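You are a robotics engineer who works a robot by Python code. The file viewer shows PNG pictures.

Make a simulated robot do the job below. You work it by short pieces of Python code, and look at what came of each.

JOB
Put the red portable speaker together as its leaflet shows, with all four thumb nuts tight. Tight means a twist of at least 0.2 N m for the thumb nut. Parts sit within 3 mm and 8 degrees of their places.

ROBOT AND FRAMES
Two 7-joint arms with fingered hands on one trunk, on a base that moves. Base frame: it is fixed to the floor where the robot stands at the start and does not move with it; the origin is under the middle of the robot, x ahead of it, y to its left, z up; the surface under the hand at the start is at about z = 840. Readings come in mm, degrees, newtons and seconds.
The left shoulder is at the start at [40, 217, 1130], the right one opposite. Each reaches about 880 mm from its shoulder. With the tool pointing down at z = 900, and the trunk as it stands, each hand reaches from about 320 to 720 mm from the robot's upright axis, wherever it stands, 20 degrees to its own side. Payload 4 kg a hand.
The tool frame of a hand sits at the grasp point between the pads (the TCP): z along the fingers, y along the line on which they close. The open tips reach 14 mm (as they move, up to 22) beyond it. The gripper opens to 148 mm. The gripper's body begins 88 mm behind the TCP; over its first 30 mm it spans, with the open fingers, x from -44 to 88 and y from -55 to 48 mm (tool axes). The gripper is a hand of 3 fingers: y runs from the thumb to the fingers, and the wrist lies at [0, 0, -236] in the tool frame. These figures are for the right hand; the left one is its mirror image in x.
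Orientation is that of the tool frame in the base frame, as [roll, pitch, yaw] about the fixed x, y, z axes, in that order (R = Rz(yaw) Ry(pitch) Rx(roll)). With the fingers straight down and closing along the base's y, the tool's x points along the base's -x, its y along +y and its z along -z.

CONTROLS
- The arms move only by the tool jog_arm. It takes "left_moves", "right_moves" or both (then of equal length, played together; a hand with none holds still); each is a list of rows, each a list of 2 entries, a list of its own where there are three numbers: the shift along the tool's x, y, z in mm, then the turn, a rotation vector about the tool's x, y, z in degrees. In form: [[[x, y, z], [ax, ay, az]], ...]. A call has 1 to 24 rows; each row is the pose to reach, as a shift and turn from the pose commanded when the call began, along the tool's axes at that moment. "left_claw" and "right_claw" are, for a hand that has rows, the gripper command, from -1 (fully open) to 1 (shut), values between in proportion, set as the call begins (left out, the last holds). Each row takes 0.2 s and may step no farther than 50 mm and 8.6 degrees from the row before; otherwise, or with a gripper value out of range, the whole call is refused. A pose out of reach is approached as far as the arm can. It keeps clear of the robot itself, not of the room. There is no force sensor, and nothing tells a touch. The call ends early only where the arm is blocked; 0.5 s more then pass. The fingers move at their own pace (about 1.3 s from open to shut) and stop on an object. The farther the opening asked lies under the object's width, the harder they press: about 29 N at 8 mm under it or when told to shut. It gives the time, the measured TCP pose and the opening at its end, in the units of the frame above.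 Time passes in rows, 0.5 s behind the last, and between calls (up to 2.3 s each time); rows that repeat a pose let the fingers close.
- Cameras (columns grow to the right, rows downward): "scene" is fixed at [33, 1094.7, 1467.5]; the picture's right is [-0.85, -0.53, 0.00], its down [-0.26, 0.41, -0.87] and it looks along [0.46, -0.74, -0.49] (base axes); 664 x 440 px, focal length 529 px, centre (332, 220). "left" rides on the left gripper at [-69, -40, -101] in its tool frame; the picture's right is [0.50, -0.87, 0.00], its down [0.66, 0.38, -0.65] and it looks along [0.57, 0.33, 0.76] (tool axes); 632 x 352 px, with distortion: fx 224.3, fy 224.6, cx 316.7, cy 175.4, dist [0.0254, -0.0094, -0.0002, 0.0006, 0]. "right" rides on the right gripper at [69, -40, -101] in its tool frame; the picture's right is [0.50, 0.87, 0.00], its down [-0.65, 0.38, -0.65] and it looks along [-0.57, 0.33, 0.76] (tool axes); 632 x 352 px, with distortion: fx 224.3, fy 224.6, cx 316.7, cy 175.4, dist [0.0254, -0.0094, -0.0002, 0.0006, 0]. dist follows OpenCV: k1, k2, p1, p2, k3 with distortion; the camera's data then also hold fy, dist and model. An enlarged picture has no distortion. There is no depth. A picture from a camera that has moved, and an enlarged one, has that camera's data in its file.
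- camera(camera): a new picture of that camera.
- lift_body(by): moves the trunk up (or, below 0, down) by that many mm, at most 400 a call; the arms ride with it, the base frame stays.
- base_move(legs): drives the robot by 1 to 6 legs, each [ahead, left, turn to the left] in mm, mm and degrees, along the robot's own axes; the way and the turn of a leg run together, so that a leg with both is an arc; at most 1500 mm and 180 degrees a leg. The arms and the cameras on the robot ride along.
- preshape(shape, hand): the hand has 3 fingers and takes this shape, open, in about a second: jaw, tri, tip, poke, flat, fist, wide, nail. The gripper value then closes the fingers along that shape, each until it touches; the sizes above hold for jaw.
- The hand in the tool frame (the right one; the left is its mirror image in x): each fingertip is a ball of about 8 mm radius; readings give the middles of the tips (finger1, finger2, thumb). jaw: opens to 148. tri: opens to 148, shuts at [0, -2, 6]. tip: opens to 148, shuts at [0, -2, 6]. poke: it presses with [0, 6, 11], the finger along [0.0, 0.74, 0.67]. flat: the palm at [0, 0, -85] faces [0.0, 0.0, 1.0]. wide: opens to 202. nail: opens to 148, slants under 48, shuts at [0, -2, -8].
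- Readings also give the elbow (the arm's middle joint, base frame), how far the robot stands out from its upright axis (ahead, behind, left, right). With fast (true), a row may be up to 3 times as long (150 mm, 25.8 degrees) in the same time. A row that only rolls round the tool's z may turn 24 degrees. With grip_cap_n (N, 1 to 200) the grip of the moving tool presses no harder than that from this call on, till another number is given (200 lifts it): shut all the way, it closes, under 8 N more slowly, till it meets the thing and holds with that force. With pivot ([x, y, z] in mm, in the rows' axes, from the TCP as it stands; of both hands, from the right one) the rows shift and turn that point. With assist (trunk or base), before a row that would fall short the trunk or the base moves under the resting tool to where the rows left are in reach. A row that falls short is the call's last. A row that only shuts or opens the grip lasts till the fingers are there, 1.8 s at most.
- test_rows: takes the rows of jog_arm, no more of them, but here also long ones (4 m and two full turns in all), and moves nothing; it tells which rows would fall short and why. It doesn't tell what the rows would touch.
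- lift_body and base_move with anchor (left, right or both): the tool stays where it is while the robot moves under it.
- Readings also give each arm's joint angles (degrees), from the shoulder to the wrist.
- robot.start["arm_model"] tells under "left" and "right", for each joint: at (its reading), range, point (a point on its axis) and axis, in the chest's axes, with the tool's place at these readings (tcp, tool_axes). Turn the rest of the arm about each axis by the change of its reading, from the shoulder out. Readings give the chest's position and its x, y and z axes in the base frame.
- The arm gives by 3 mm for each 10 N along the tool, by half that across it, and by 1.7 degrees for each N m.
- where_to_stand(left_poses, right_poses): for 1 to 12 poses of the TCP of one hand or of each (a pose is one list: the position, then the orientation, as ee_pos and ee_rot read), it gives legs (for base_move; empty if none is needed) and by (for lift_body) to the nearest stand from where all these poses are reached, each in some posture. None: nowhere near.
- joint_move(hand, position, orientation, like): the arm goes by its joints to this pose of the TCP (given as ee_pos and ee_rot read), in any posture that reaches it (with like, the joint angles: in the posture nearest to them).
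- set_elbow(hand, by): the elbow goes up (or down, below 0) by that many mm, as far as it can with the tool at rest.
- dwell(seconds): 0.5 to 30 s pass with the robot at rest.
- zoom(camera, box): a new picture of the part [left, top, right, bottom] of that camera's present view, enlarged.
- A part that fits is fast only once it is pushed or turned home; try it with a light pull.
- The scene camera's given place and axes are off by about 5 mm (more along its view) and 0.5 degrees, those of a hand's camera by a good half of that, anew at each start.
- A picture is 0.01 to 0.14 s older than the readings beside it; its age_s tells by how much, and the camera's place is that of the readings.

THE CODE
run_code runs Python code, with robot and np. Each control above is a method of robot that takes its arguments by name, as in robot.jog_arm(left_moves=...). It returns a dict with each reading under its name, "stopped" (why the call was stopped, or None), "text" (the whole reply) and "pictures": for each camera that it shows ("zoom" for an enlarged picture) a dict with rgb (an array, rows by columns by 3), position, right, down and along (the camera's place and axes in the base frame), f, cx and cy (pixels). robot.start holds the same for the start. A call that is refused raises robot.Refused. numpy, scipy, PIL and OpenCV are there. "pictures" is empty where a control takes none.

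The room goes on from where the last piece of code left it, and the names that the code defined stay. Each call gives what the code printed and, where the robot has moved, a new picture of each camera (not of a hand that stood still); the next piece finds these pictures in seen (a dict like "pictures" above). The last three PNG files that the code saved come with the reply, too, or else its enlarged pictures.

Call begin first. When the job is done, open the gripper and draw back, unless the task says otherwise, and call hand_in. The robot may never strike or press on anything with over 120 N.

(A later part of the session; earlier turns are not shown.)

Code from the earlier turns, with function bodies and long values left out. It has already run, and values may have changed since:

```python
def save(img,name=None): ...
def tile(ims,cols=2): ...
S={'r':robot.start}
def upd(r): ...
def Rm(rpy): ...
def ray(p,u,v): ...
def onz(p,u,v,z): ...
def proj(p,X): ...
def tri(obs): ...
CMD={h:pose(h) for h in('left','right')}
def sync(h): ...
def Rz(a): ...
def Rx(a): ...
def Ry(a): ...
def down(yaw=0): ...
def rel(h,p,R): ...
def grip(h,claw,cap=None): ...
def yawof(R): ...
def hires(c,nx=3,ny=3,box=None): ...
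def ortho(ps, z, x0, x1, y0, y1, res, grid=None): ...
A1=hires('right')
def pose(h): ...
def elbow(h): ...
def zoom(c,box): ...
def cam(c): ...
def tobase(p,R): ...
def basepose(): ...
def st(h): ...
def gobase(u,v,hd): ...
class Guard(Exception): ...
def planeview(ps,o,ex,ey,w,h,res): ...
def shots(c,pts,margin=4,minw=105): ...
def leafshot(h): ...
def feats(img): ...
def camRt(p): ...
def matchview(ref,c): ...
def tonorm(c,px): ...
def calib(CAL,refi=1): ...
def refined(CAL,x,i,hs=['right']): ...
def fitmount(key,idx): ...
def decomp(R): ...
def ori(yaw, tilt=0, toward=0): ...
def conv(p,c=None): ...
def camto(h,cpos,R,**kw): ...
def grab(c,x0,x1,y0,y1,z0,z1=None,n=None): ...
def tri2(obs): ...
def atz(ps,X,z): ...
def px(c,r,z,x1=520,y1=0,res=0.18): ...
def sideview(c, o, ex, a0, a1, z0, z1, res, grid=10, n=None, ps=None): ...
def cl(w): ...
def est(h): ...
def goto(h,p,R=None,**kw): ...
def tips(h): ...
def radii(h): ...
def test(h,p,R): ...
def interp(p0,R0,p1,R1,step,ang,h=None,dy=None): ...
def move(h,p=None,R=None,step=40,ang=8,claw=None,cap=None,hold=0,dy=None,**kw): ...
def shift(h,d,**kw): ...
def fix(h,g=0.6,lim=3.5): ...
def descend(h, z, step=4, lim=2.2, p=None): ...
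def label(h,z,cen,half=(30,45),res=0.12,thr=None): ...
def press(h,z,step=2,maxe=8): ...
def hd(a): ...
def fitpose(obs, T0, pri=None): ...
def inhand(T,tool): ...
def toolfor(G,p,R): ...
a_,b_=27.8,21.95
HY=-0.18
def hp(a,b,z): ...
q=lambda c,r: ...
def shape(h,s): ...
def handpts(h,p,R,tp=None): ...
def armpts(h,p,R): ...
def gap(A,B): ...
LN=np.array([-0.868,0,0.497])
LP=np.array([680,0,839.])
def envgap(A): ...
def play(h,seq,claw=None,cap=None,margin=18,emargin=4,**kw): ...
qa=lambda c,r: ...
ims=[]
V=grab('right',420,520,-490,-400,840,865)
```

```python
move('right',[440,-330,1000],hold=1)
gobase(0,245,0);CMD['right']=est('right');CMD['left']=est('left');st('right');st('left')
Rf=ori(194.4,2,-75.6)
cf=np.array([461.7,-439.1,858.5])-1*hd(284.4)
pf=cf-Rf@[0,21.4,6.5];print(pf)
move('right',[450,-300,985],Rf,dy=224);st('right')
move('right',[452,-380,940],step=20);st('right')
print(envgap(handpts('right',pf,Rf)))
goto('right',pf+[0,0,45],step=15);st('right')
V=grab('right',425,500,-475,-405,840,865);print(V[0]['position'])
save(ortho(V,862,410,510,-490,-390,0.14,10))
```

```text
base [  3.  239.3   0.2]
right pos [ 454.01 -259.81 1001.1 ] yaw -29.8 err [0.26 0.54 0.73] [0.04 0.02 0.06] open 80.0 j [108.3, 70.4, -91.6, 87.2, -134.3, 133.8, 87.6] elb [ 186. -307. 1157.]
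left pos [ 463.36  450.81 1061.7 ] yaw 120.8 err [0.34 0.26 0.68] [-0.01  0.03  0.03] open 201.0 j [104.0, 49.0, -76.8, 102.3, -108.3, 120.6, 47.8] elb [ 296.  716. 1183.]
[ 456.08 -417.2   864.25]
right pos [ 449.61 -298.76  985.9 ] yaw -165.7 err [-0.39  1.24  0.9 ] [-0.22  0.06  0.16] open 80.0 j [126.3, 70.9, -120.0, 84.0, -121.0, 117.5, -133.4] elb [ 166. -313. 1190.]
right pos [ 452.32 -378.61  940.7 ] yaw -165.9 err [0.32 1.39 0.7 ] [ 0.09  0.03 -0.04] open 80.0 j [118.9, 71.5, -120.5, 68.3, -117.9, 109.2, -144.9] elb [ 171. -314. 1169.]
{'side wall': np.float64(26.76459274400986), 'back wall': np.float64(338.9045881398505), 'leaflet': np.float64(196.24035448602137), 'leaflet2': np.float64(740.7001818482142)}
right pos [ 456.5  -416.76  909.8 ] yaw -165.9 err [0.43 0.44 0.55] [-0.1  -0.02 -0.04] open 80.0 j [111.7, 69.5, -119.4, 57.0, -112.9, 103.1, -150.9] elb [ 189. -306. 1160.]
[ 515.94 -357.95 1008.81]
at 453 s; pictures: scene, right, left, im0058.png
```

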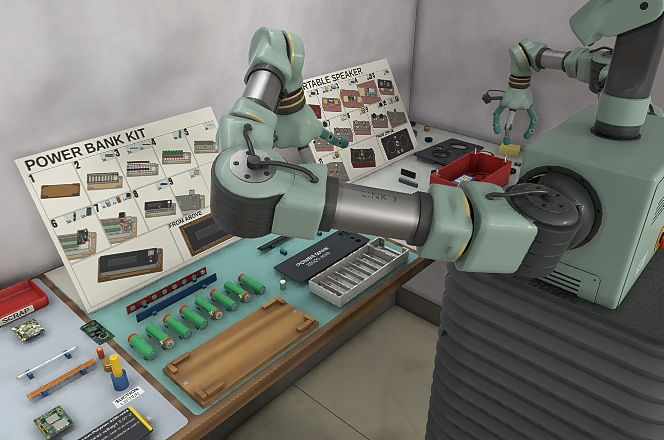

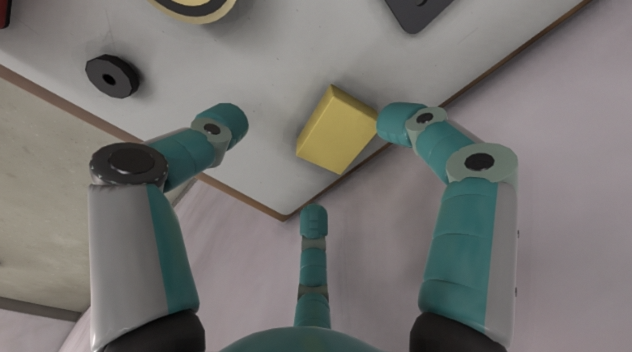

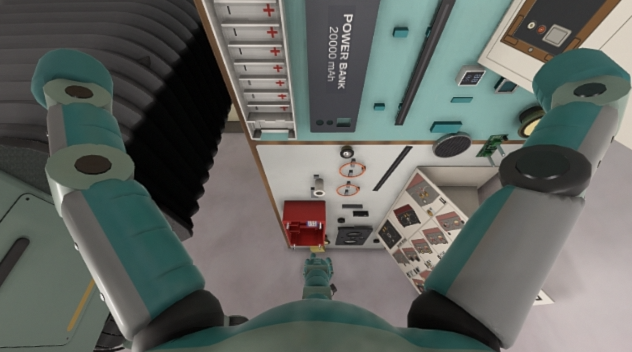

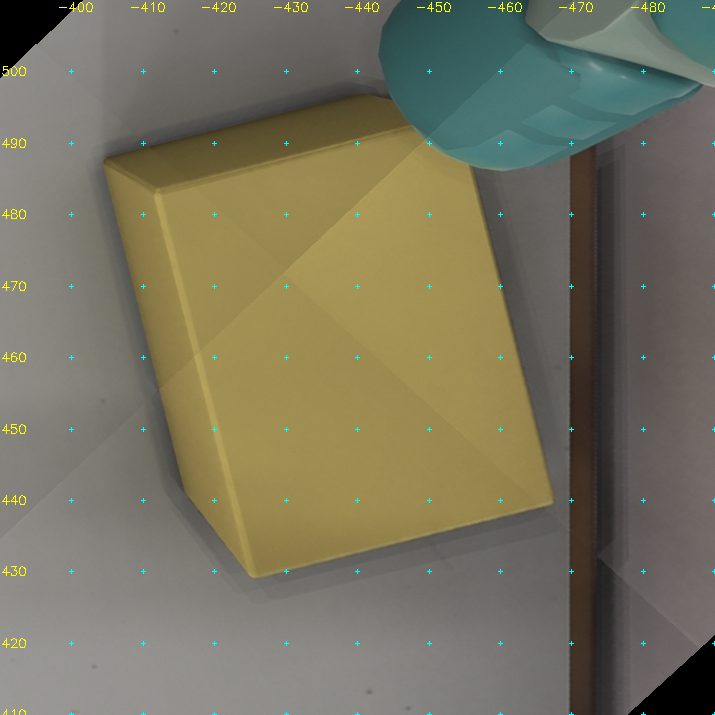

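```python
pf=pf+[-0.2,-0.5,0]
move('right',pf+[0,0,18],step=14)
ok=descend('right',pf[2],step=6)
grip('right',cl(68),cap=4);grip('right',cl(59),cap=4);print(S['r']['right_fingertips'],S['r']['right_opening'])
V=grab('right',425,500,-475,-405,840,865);t0=V[0]['tool']
shift('right',[0,0,20],step=7)
V=grab('right',425,500,-475,-405,860,885);t1=V[0]['tool'];zz=862+t1[0][2]-t0[0][2];print(t0[0],t1[0],zz)
save(ortho(V,zz,410,510,-490,-390,0.14,10))
```

```text
descended [(876.2, 0.4), (870.2, 0.6), (864.2, -0.1)]
[[34.8, 18.9, 6.4], [-34.2, 19.0, 6.4], [0.0, -36.5, 6.1]] 60.5
[ 455.19 -417.2   864.28] [ 454.83 -416.66  885.22] 882.9448596583386
at 459 s; pictures: scene, right, im0059.png
```

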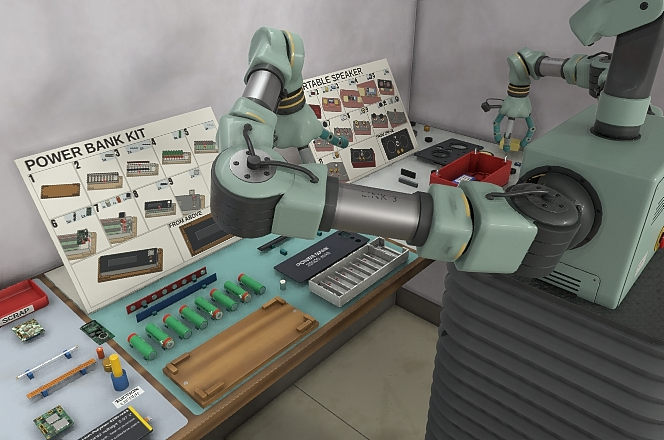

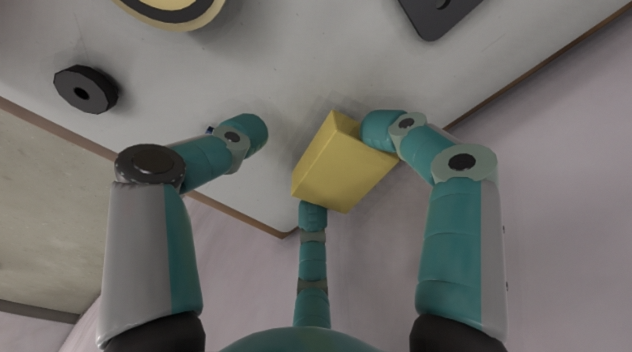

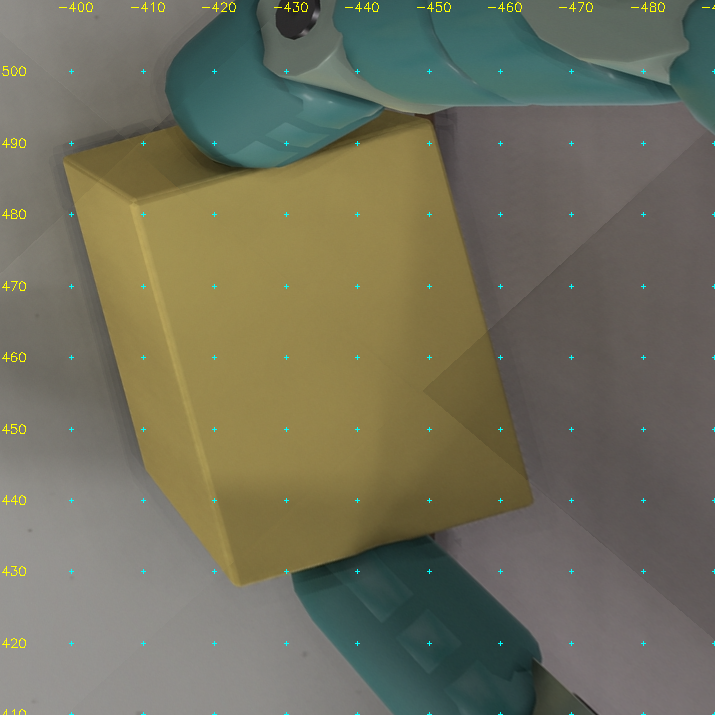

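```python
o=V[0]['position'];q=lambda c,r: px(c,r,zz,510,-390,0.14)
obs=[(o,q(131,202),(a_,b_,0)),(o,q(431,118),(a_,-b_,0)),(o,q(535,502),(-a_,-b_,0)),(o,q(236,587),(-a_,b_,0)),(o,q(62,158),(a_,b_,-23)),(o,q(146,468),(-a_,b_,-23))]
T=fitpose(obs,(np.array([461,-436,zz]),Rz(14)),pri=[9,9,.4,9,9,9])
G=inhand(T,t1);print(G[0])
HC=np.array([423.9,-128.9,0])
pt,Rt=toolfor(G,hp(0,-71.9,889.5),Rz(HY));print(pt,decomp(Rt))
move('right',[455,-400,965],step=20)
goto('right',[pt[0],pt[1],965],Rt,step=25);st('right')
goto('right',pt+[0,0,12],Rt,step=15)
grip('right',cl(63),cap=4)
move('right',pt+[0,0,3],step=4)
V=grab('right',385,460,-235,-170,850,895);t1=V[0]['tool'];print(t1[0],S['r']['right_fingertips'])
zz=(t1[0]+t1[1]@G[0])[2];print(zz)
save(tile([ortho(V,zz,375,470,-243,-158,0.12,10),ortho(V,851,375,470,-243,-158,0.12,10)]))
```

```text
fit [ 460.78 -436.6   883.03] rpy [ 0.57 -0.21 15.25] rms 0.08
[ 0.93 20.7   2.96]
[ 423.25 -179.97  891.49] (array([-0.05,  0.01,  0.  ]), np.float64(178.63812892649753))
right pos [ 424.39 -178.21  964.6 ] yaw 178.9 err [ 1.14  1.76 -0.4 ] [-0.01 -0.05  0.27] open 59.2 j [119.7, 69.7, -111.9, 107.5, -119.4, 116.1, -91.5] elb [ 180. -308. 1183.]
[ 422.78 -179.78  894.7 ] [[33.1, 19.9, 6.1], [-33.5, 19.4, 5.8], [-0.5, -39.1, 6.0]]
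892.7069967084599
at 470 s; pictures: scene, right, im0060.png
```

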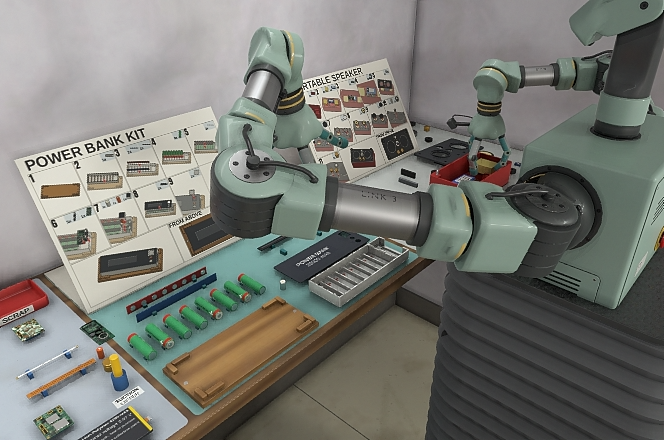

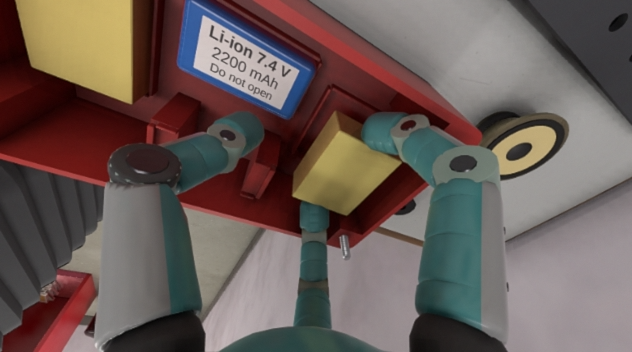

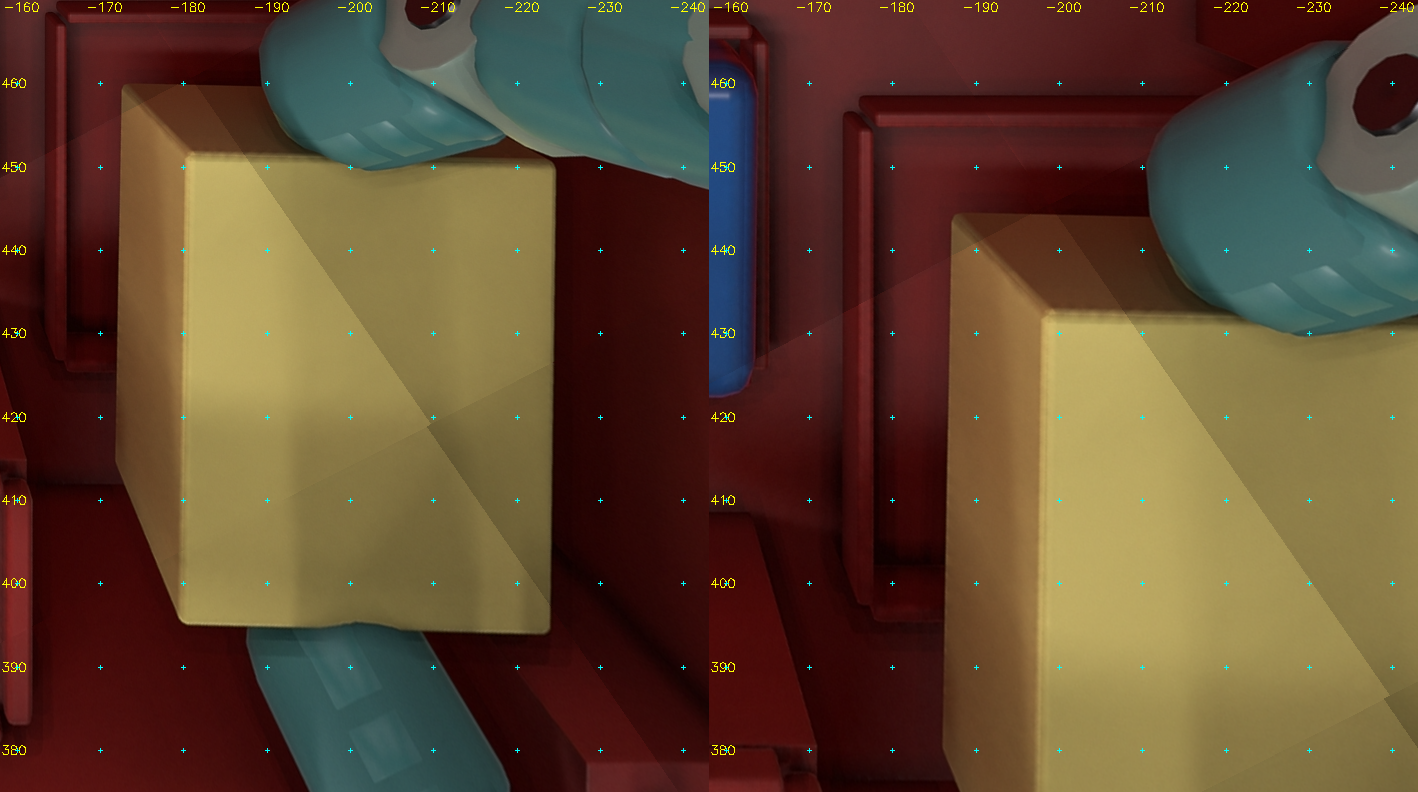

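```python
o=V[0]['position'];q=lambda c,r: px(c,r,zz,470,-158,0.12)
obs=[(o,q(186,152),(a_,b_,0)),(o,q(556,164),(a_,-b_,0)),(o,q(550,634),(-a_,-b_,0)),(o,q(181,623),(-a_,b_,0)),(o,q(122,84),(a_,b_,-23)),(o,q(116,463),(-a_,b_,-23))]
T=fitpose(obs,(np.array([423,-201,zz]),Rz(0)),pri=[9,9,.6,9,9,9]);print('bottom',T[0]+T[1]@[0,0,-23])
q2=lambda c,r: px(c-709,r,851,470,-158,0.12)
for z in(849.3,850.5): print(z,atz(V,q2(872,126),z),atz(V,q2(872,620),z))
G=inhand(T,t1)
pt,Rt=toolfor(G,np.array([425.4,-200.9,890.5]),Rz(HY));print(pt,decomp(Rt))
move('right',CMD['right'][0]+pt-t1[0],Rt@t1[1].T@CMD['right'][1])
grip('right',cl(66.2),cap=4)
V=grab('right',385,460,-235,-170,850,895);t1=V[0]['tool'];print(t1[0],S['r']['right_fingertips'])
zz=(t1[0]+t1[1]@G[0])[2];print(zz)
save(tile([ortho(V,zz,375,470,-243,-158,0.12,10),ortho(V,849.8,375,470,-243,-158,0.12,10)]))
```

```text
fit [ 423.23 -201.88  893.05] rpy [-0.76  0.76 -1.24] rms 0.07
bottom [ 422.92 -202.18  870.05]
849.3 [ 454.37 -178.04  849.3 ] [ 394.38 -178.04  849.3 ]
850.5 [ 454.73 -177.7   850.5 ] [ 395.24 -177.7   850.5 ]
[ 424.52 -178.84  892.44] (array([-0.03, -0.01, -0.  ]), np.float64(179.81342821485566))
[ 424.27 -179.65  891.9 ] [[33.1, 19.9, 6.1], [-34.4, 20.6, 6.5], [0.1, -40.9, 5.9]]
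889.9667044225645
at 471 s; pictures: scene, im0061.png
```

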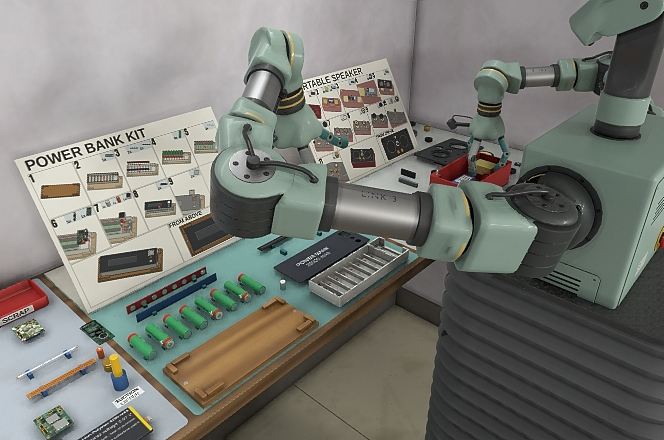

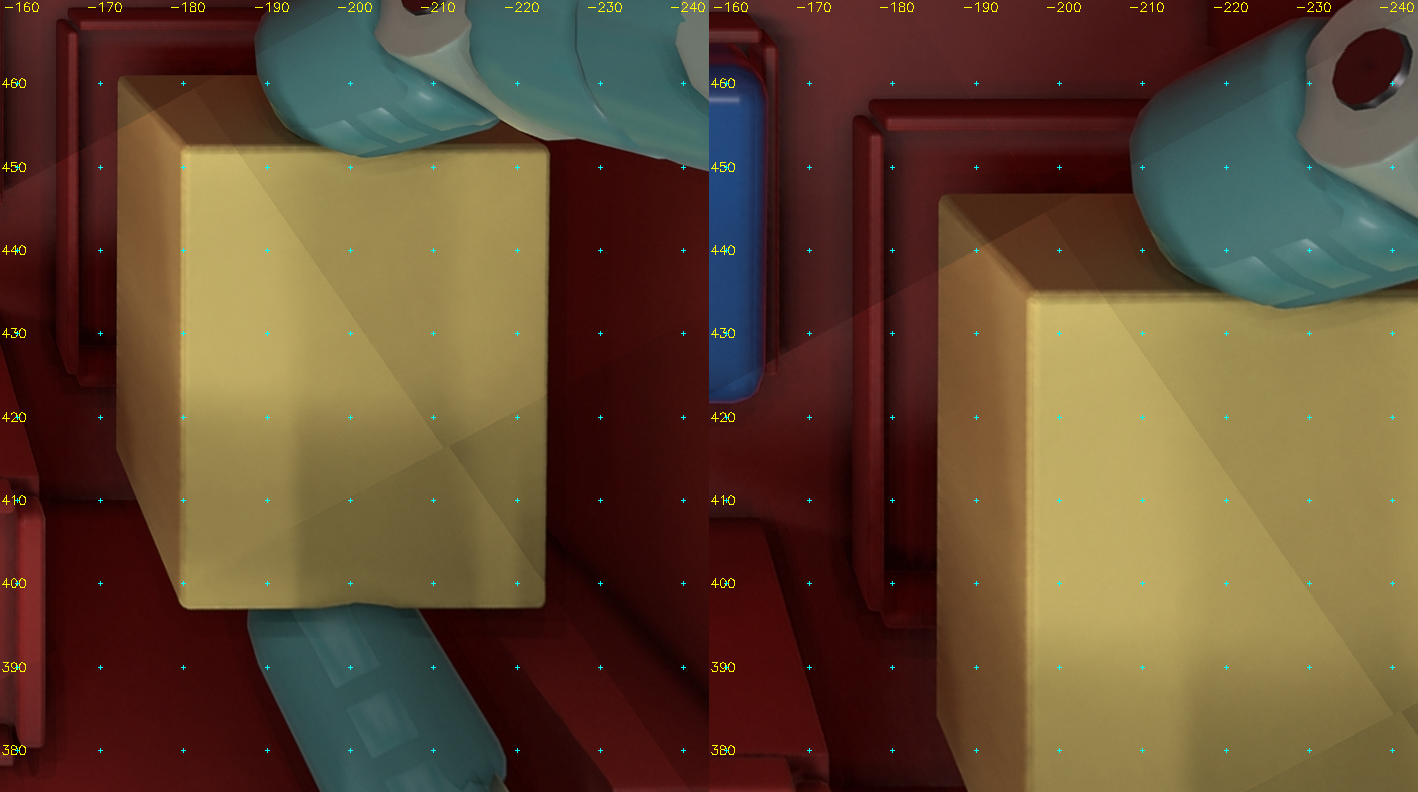

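```python
shift('right',[0.7,-0.2,0])
grip('right',cl(69.5),cap=4)
for k in range(10):
    p=cam('right');im=p['rgb'].astype(int);c=im[200:208,338:346].mean((0,1));print(round(CMD['right'][0][2],1),S['r']['right_fingertips'][:2],c)
    if c[1]<0.6*c[0]: break
    shift('right',[0,0,0.8])
move('right',hold=1)
V=grab('right',385,460,-235,-170,850,895)
save(ortho(V,849.8,375,470,-243,-158,0.12,10))
```

```text
892.2 [[34.8, 22.0, 6.0], [-34.0, 21.3, 6.5]] [107.62  93.98  54.05]
893.0 [[34.8, 21.2, 6.3], [-35.6, 21.3, 5.9]] [101.25  88.72  50.64]
893.8 [[35.5, 21.8, 5.4], [-35.5, 21.4, 5.9]] [41.19  4.94  4.44]
at 475 s; pictures: scene, right, im0062.png
```

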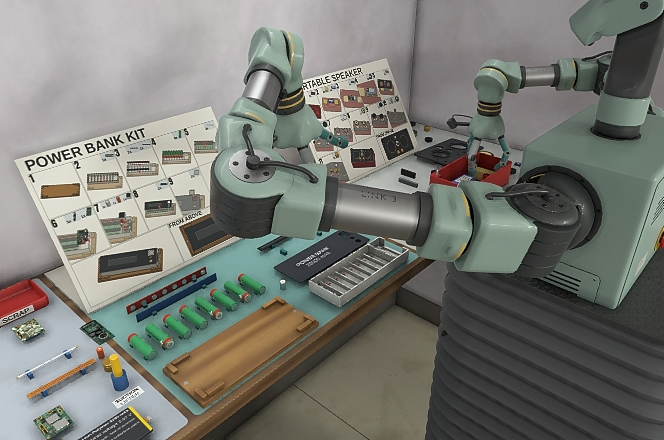

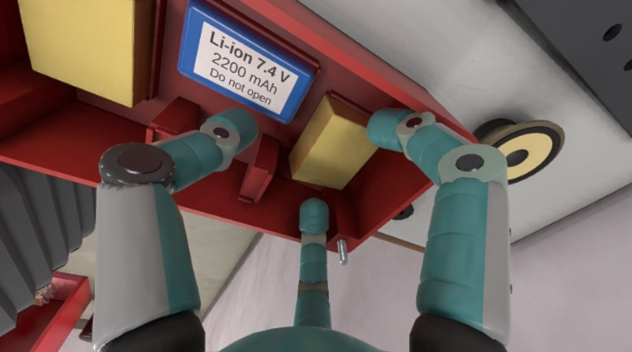

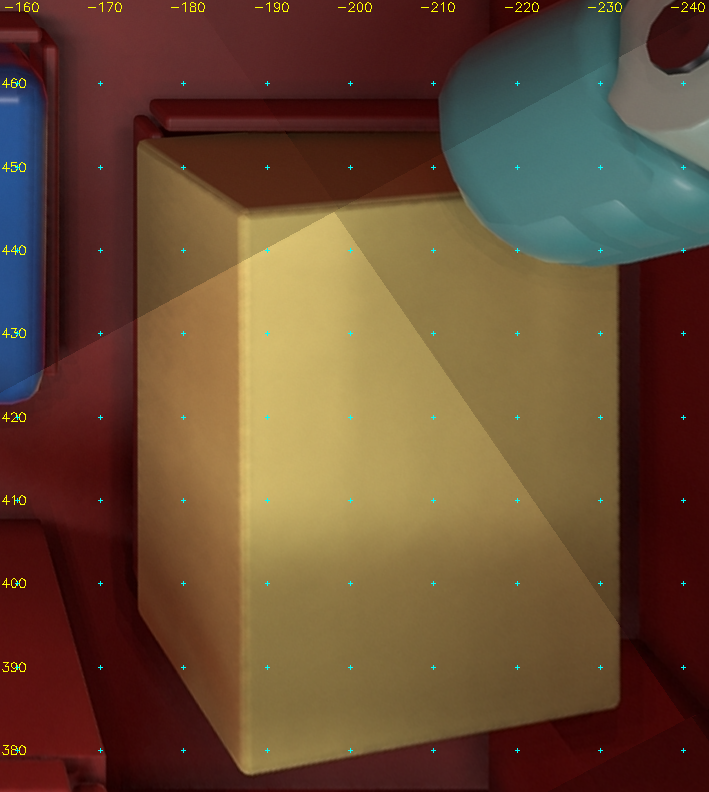

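```python
move('right',[425,-179,965],step=15)
move('right',[429,-155,965],down(188.7))
shape('right','flat')
goto('right',[429.5,-155,920],step=15);fix('right');move('right',[429.5,-155,905],step=8)
descend('right',888.5,step=4,lim=2.2);print(tips('right'))
ims=[]
for d in (4,2,1.5,1.5,1,0.8):
    shift('right',[0,-d,0]);V=grab('right',440,465,-230,-165,850,875);t=V[0]['tool'][0];print(t,t-CMD['right'][0])
    ims.append(ortho(V,851,430,465,-235,-165,0.14,10))
shift('right',[0,8,0],step=2)
V=grab('right',440,465,-230,-165,850,875);ims.append(ortho(V,851,430,465,-235,-165,0.14,10))
save(tile(ims,3))
```

```text
descended [(901.7, 0.2), (898.4, -0.2), (895.1, -0.7), (891.8, 0.4), (888.5, 0.4)]
[[ 446.76 -163.8   872.24]
 [ 416.99 -165.52  872.49]
 [ 436.25 -187.16  898.06]]
[ 429.48 -158.81  887.  ] [-0.02  0.19 -1.5 ]
[ 429.87 -161.19  888.49] [ 0.37 -0.19 -0.01]
[ 429.4  -162.81  888.24] [-0.1  -0.31 -0.26]
[ 429.78 -164.3   887.66] [ 0.28 -0.3  -0.84]
[ 429.98 -164.28  888.41] [ 0.48  0.72 -0.09]
[ 429.77 -164.52  888.31] [ 0.27  1.28 -0.19]
at 490 s; pictures: scene, right, im0063.png
```

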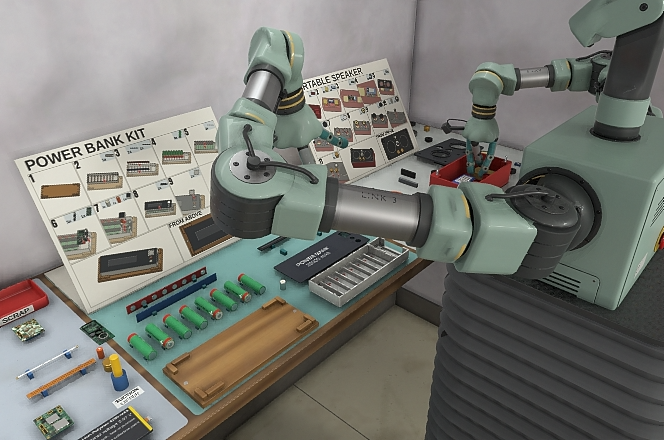

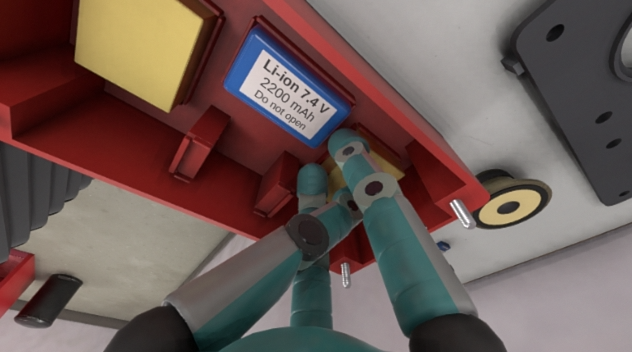

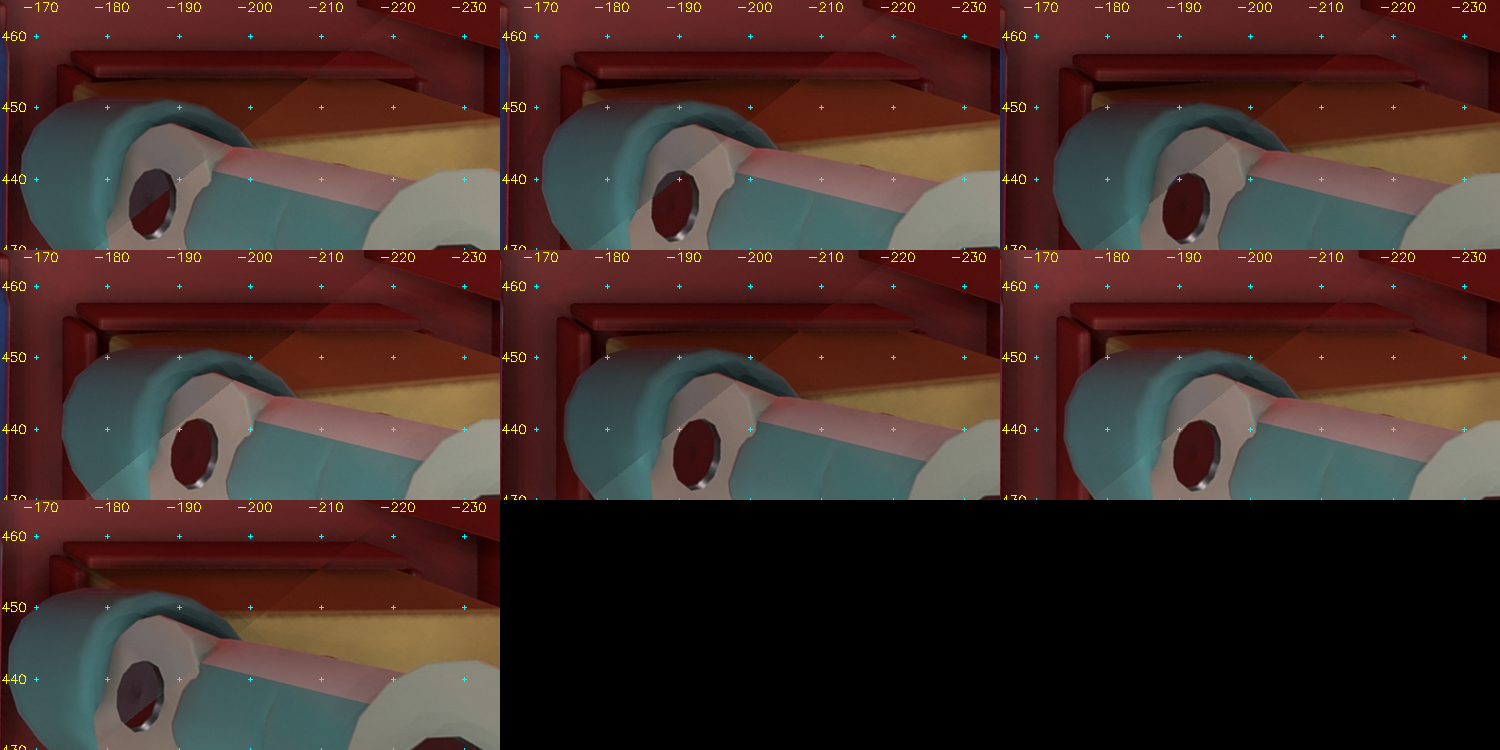

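```python
move('right',[429.5,-158,905],step=10);move('right',[425,-191,905],step=15);move('right',[425,-191,898])
press('right',884,step=2,maxe=4)
move('right',[425,-191,975],step=20)
move('right',[440,-150,1000],down(-30),dy=-218.7)
shape('right','wide')
camto('right',[415,-129,1090],ori(-30,20,180));move('right')
H3=grab('right',360,490,-245,-15,840,920);print(H3[0]['position'])
save(ortho(H3,864.3,350,500,-260,0,0.2,10))
move('left',[560,330,1060],down(210));
camto('left',[690,262,1060],ori(210,10,0));move('left');st('left')
A1=grab('left',780,880,190,340,839,890);print(A1[0]['position'])
save(ortho(A1,841,720,900,160,380,0.2,10))
```

```text
press (cmd,meas,give) [(896.0, 895.9, 0.0), (894.0, 893.8, -0.1), (892.0, 892.1, 0.2), (890.0, 892.2, 2.3), (888.0, 891.4, 3.5), (886.0, 890.8, 4.9)] lateral [0.32 0.21]
[ 415.58 -128.88 1091.15]
Traceback (most recent call last):
  File "code61", line 10, in <module>
    camto('left',[690,262,1060],ori(210,10,0));move('left');st('left')
    ~~~~~^^^^^^^^^^^^^^^^^^^^^^^^^^^^^^^^^^^^^
  File "code18", line 11, in camto
    def camto(h,cpos,R,**kw): move(h,np.array(cpos)-R@MOUNT[h][0],R,**kw)
                              ~~~~^^^^^^^^^^^^^^^^^^^^^^^^^^^^^^^^^^^^^^^
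  File "code25", line 18, in move
    return play(h,seq,claw,cap,**kw)
  File "code51", line 35, in play
    if v<emargin and v<e0[k]-0.5: raise Guard(f'{k} too near: {v:.0f} at {p}')
                                  ^^^^^^^^^^^^^^^^^^^^^^^^^^^^^^^^^^^^^^^^^^^^
Guard: back wall too near: -26 at [792.46 261.46 970.84]
at 511 s; pictures: scene, right, left, im0064.png
```

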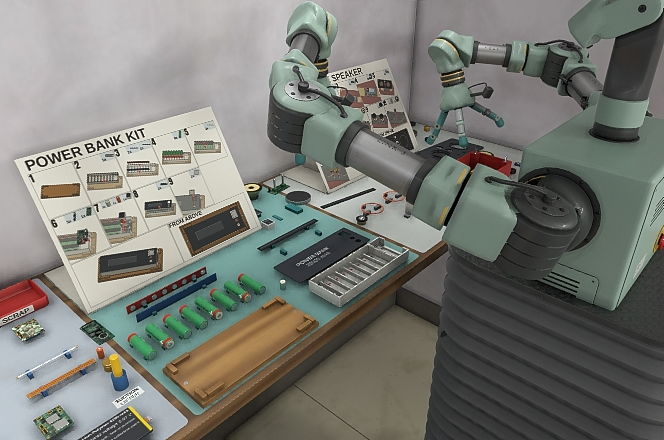

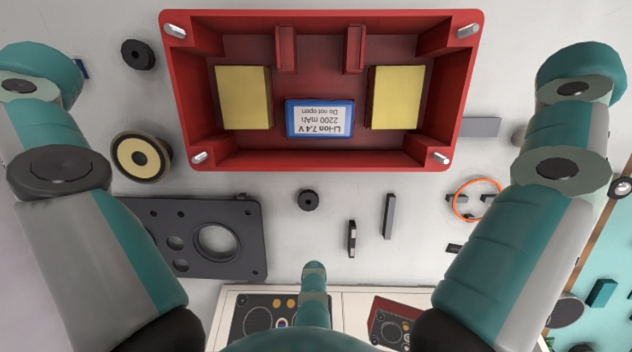

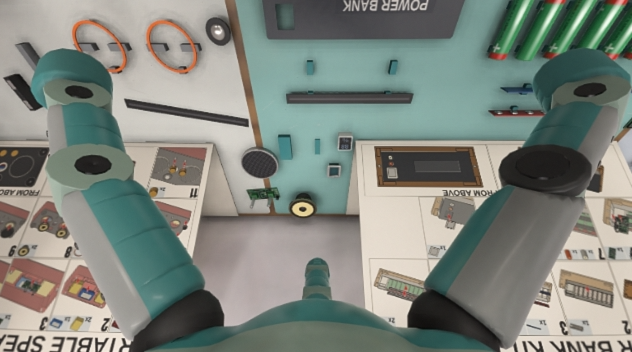

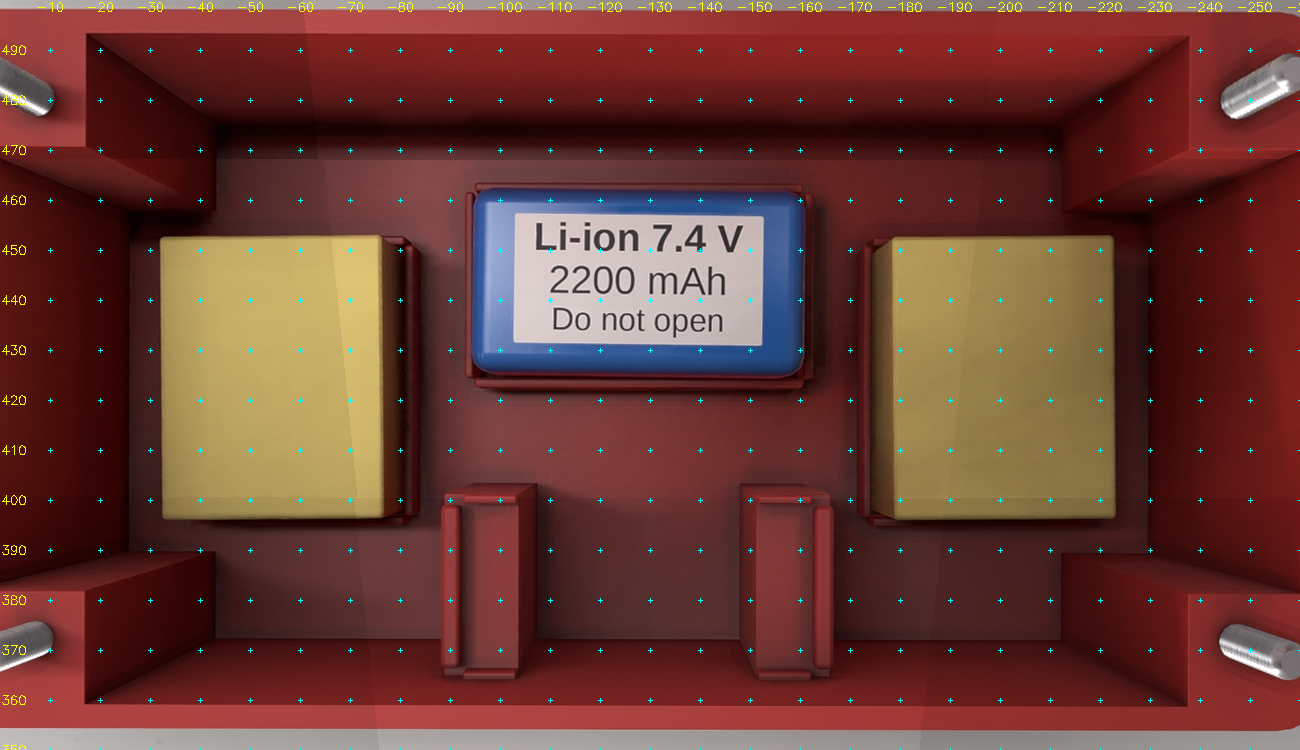

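```python
shape('left','jaw');grip('left',cl(100))
print(test('left',[700,280,960],ori(210,12,0)))
move('left',[700,280,960],ori(210,12,0));move('left');st('left')
A1=grab('left',700,880,180,350,839,890,n=105);print(A1[0]['position'])
a=ortho(A1,841,700,900,170,370,0.2,10)
move('left',[665,250,990],ori(170,8,0));move('left');st('left')
A2=grab('left',700,880,180,350,839,890,n=105);print(A2[0]['position'])
b=ortho(A2,841,700,900,170,370,0.2,10)
save(a);save(b)
```

```text
every row is in reach
left fingertips at the last pose, as now bent (base frame): [[703.0, 110.0, 949.0], [796.0, 143.0, 967.0], [721.0, 208.0, 949.0]]
left pos [702.08 280.37 960.1 ] yaw -149.4 err [2.08 0.37 0.1 ] [-0.18 -0.14  0.01] open 98.6 j [95.4, -1.6, -81.8, 34.1, -135.1, 107.7, 121.0] elb [ 404.  419. 1151.]
[ 596.09  281.28 1044.97]
left pos [665.65 248.57 990.6 ] yaw 170.1 err [ 0.65 -1.43  0.6 ] [-0.1  -0.01  0.18] open 98.6 j [100.4, -3.2, -87.4, 36.8, -128.1, 113.8, 82.9] elb [ 400.  408. 1180.]
[ 586.39  304.1  1085.67]
at 520 s; pictures: scene, left, im0065.png, im0066.png
```

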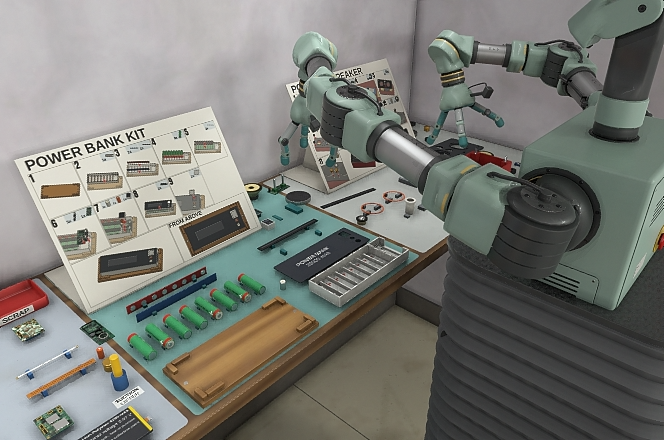

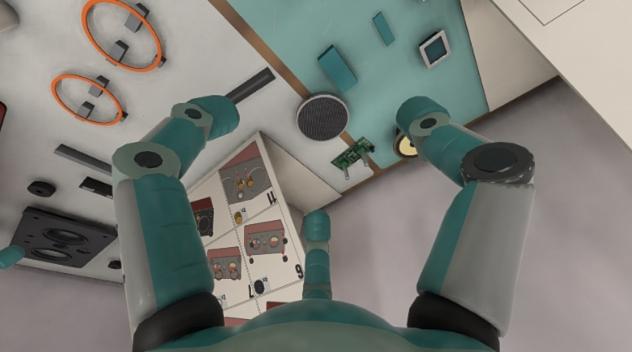

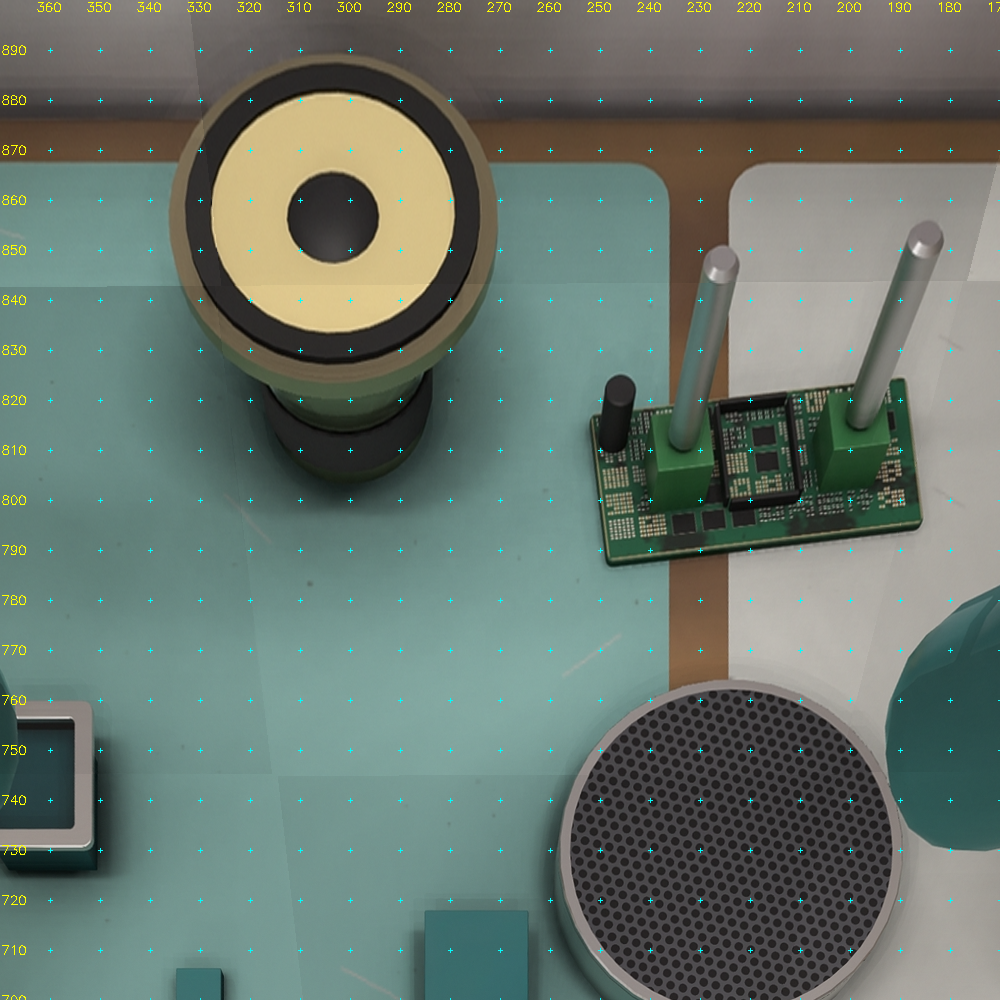

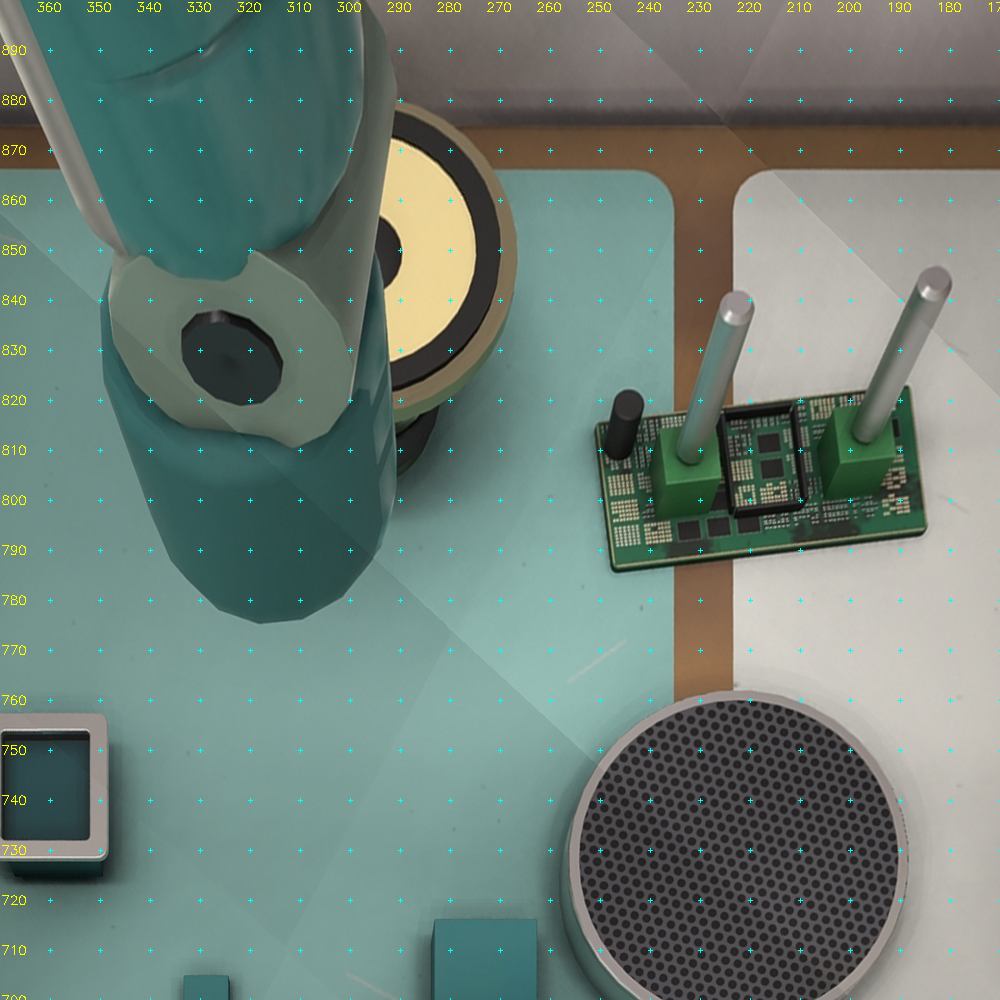

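```python
move('left',[560,330,1060],down(170))
move('left',[430,380,1120],down(40));move('left');st('left')
CA=hires('left',2,2);print(CA[0]['position'],basepose())
sc=cam('scene')
save(ortho(CA,960,-250,400,-80,560,0.8,50))
```

```text
left pos [ 430.1   379.15 1119.5 ] yaw 40.3 err [ 0.1  -0.85 -0.5 ] [ 0.04 -0.36  0.3 ] open 98.6 j [122.5, 32.6, -90.1, 101.7, -104.1, 125.7, -21.9] elb [ 315.  629. 1288.]
[ 513.66  394.48 1224.97] (np.float64(2.900777664246718), np.float64(239.23828182158184), 0.1999999999999993)
at 527 s; pictures: scene, left, im0067.png
```

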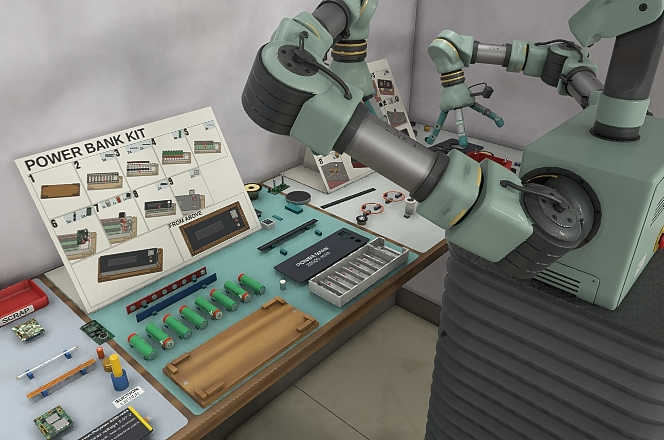

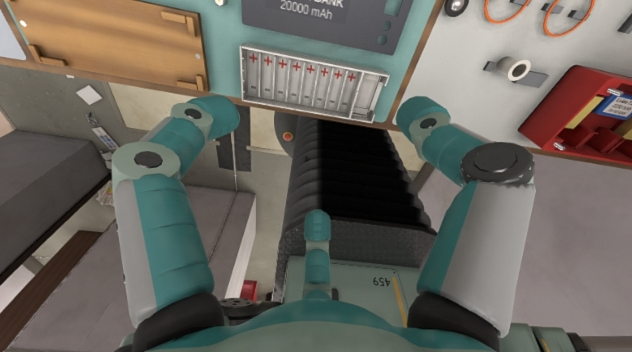

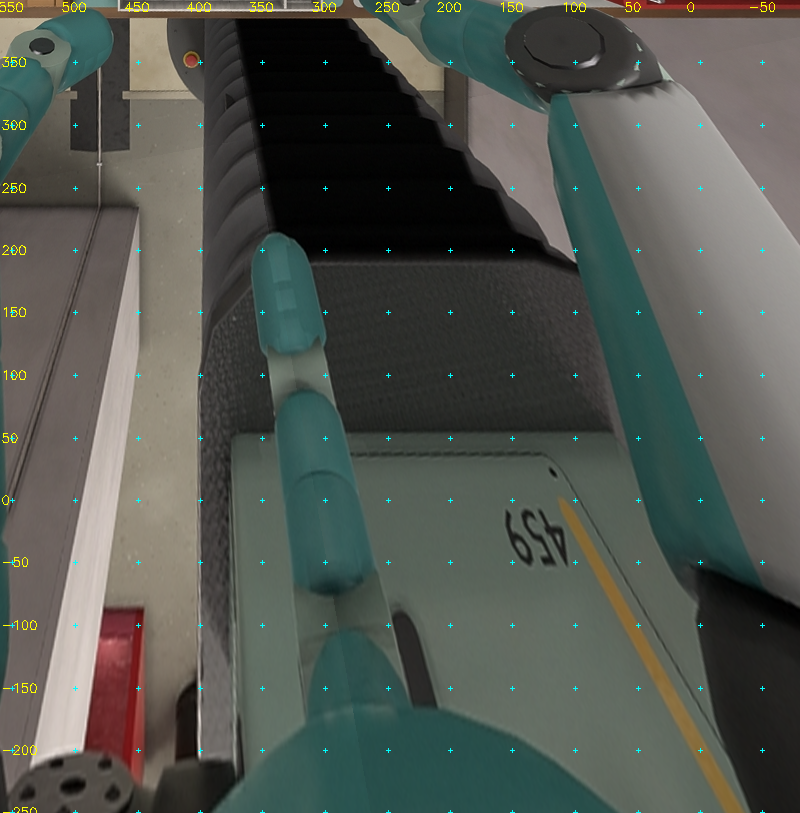

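```python
def envgap(A):
    g={'side wall':(A[:,1]+500-A[:,3]).min(),'back wall':(877-A[:,0]-A[:,3]).min()}
    for nm,v0,v1 in(('leaflet',-272,165),('leaflet2',385,830)):
        d=np.maximum((A[:,:3]-LP)@LN,0);dv=np.maximum(np.maximum(v0-A[:,1],A[:,1]-v1),0);dz=np.maximum(A[:,2]-1110,0)
        g[nm]=(np.sqrt(d*d+dv*dv+dz*dz)-A[:,3]).min()
    return g
def gobase2(u,v,hdg):
    for h in('left','right'): move(h,hold=1)
    gobase(u,v,hdg)
    for h in('left','right'): CMD[h]=est(h);st(h)
shape('right','jaw');grip('right',cl(60))
move('right',[430,40,1060],down(0));st('right')
move('left',[480,480,1080],down(110));st('left')
gobase2(50,185,-25)
print(S['r']['stands out'])
Rb=down(96.8)
print(test('left',[803.5,235.7,878],Rb));print(envgap(handpts('left',np.array([803.5,235.7,878]),Rb,np.array([[-18,10,5],[18,10,5],[0,-21,5.]]))))
```

```text
right pos [ 429.03   42.55 1059.7 ] yaw 0.0 err [-0.97  2.55 -0.3 ] [ 0.1 -0.1  0. ] open 60.2 j [107.6, 42.4, -78.6, 110.1, -120.2, 135.8, 111.0] elb [ 315. -198. 1205.]
left pos [ 480.15  479.36 1079.6 ] yaw 110.1 err [ 0.15 -0.64 -0.4 ] [ 0.  -0.   0.1] open 98.6 j [117.2, 42.8, -93.1, 96.3, -114.7, 129.1, 29.2] elb [ 301.  682. 1245.]
base [ 49.1 188.7 -25. ]
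left pos [ 582.43  200.48 1079.8 ] yaw 84.9 err [ 0.32  0.1  -0.55] [-0.    0.01  0.05] open 98.6 j [117.2, 43.0, -92.9, 96.6, -114.8, 128.8, 29.5] elb [ 508.  463. 1243.]
right pos [ 350.34 -174.01 1059.8 ] yaw -25.0 err [-0.54  0.53 -0.11] [-0.03  0.06  0.08] open 60.2 j [107.5, 42.5, -78.6, 110.0, -120.2, 135.8, 110.9] elb [ 146. -345. 1206.]
[558.0, 276.0, 513.0, 510.0]
every row is in reach
left fingertips at the last pose, as now bent (base frame): [[806.0, 144.0, 872.0], [801.0, 44.0, 872.0], [891.0, 89.0, 872.0]]
{'side wall': np.float64(676.1629019005235), 'back wall': np.float64(9.777048765489667), 'leaflet': np.float64(11.16290190052348), 'leaflet2': np.float64(43.7362162548302)}
at 540 s; pictures: scene, right, left
```

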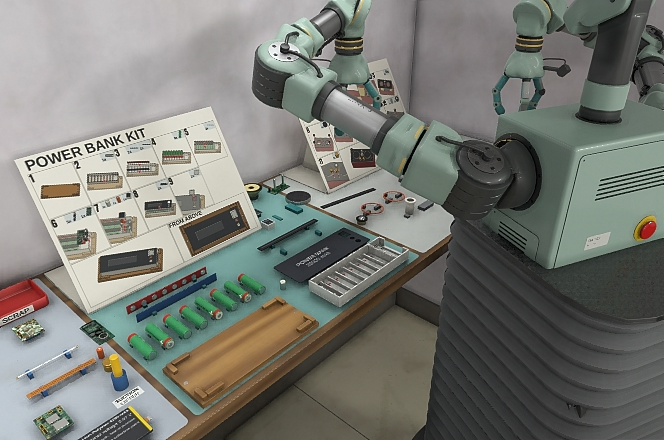

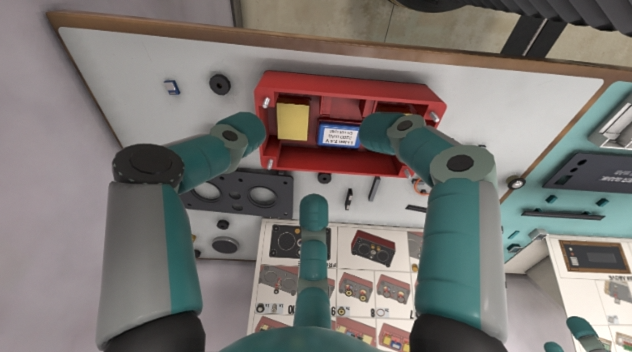

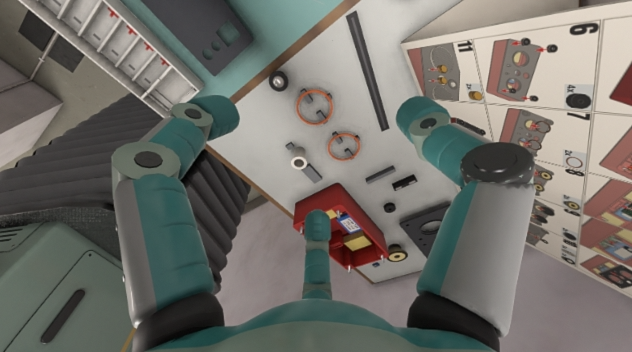

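```python
Rb=ori(96.8,5,-40)
move('left',[620,260,1020],Rb,claw=cl(32));print(radii('left'))
move('left',[740,250,950],step=25);move('left');st('left')
B1=grab('left',785,825,185,255,839,880,n=105);print(B1[0]['position'])
a=ortho(B1,877,770,840,175,265,0.12,10)
goto('left',[798,238,915],step=15);st('left')
B2=grab('left',785,825,185,255,839,880,n=105);print(B2[0]['position'])
b=ortho(B2,877,770,840,175,265,0.12,10)
save(tile([a,b]))
```

```text
[29.  29.5 27.1]
left pos [740.64 250.01 948.5 ] yaw 96.7 err [ 0.64  0.01 -1.5 ] [-0.06  0.02  0.01] open 32.8 j [100.0, 45.4, -94.3, 72.7, -120.3, 109.0, 24.2] elb [ 527.  468. 1160.]
[ 767.23  333.99 1050.87]
left pos [799.79 238.2  915.1 ] yaw 96.7 err [1.79 0.2  0.1 ] [-0.16  0.01  0.01] open 32.8 j [95.5, 35.1, -94.9, 48.0, -118.2, 104.6, 11.9] elb [ 541.  402. 1144.]
[ 826.13  322.42 1017.39]
at 546 s; pictures: scene, left, im0068.png
```

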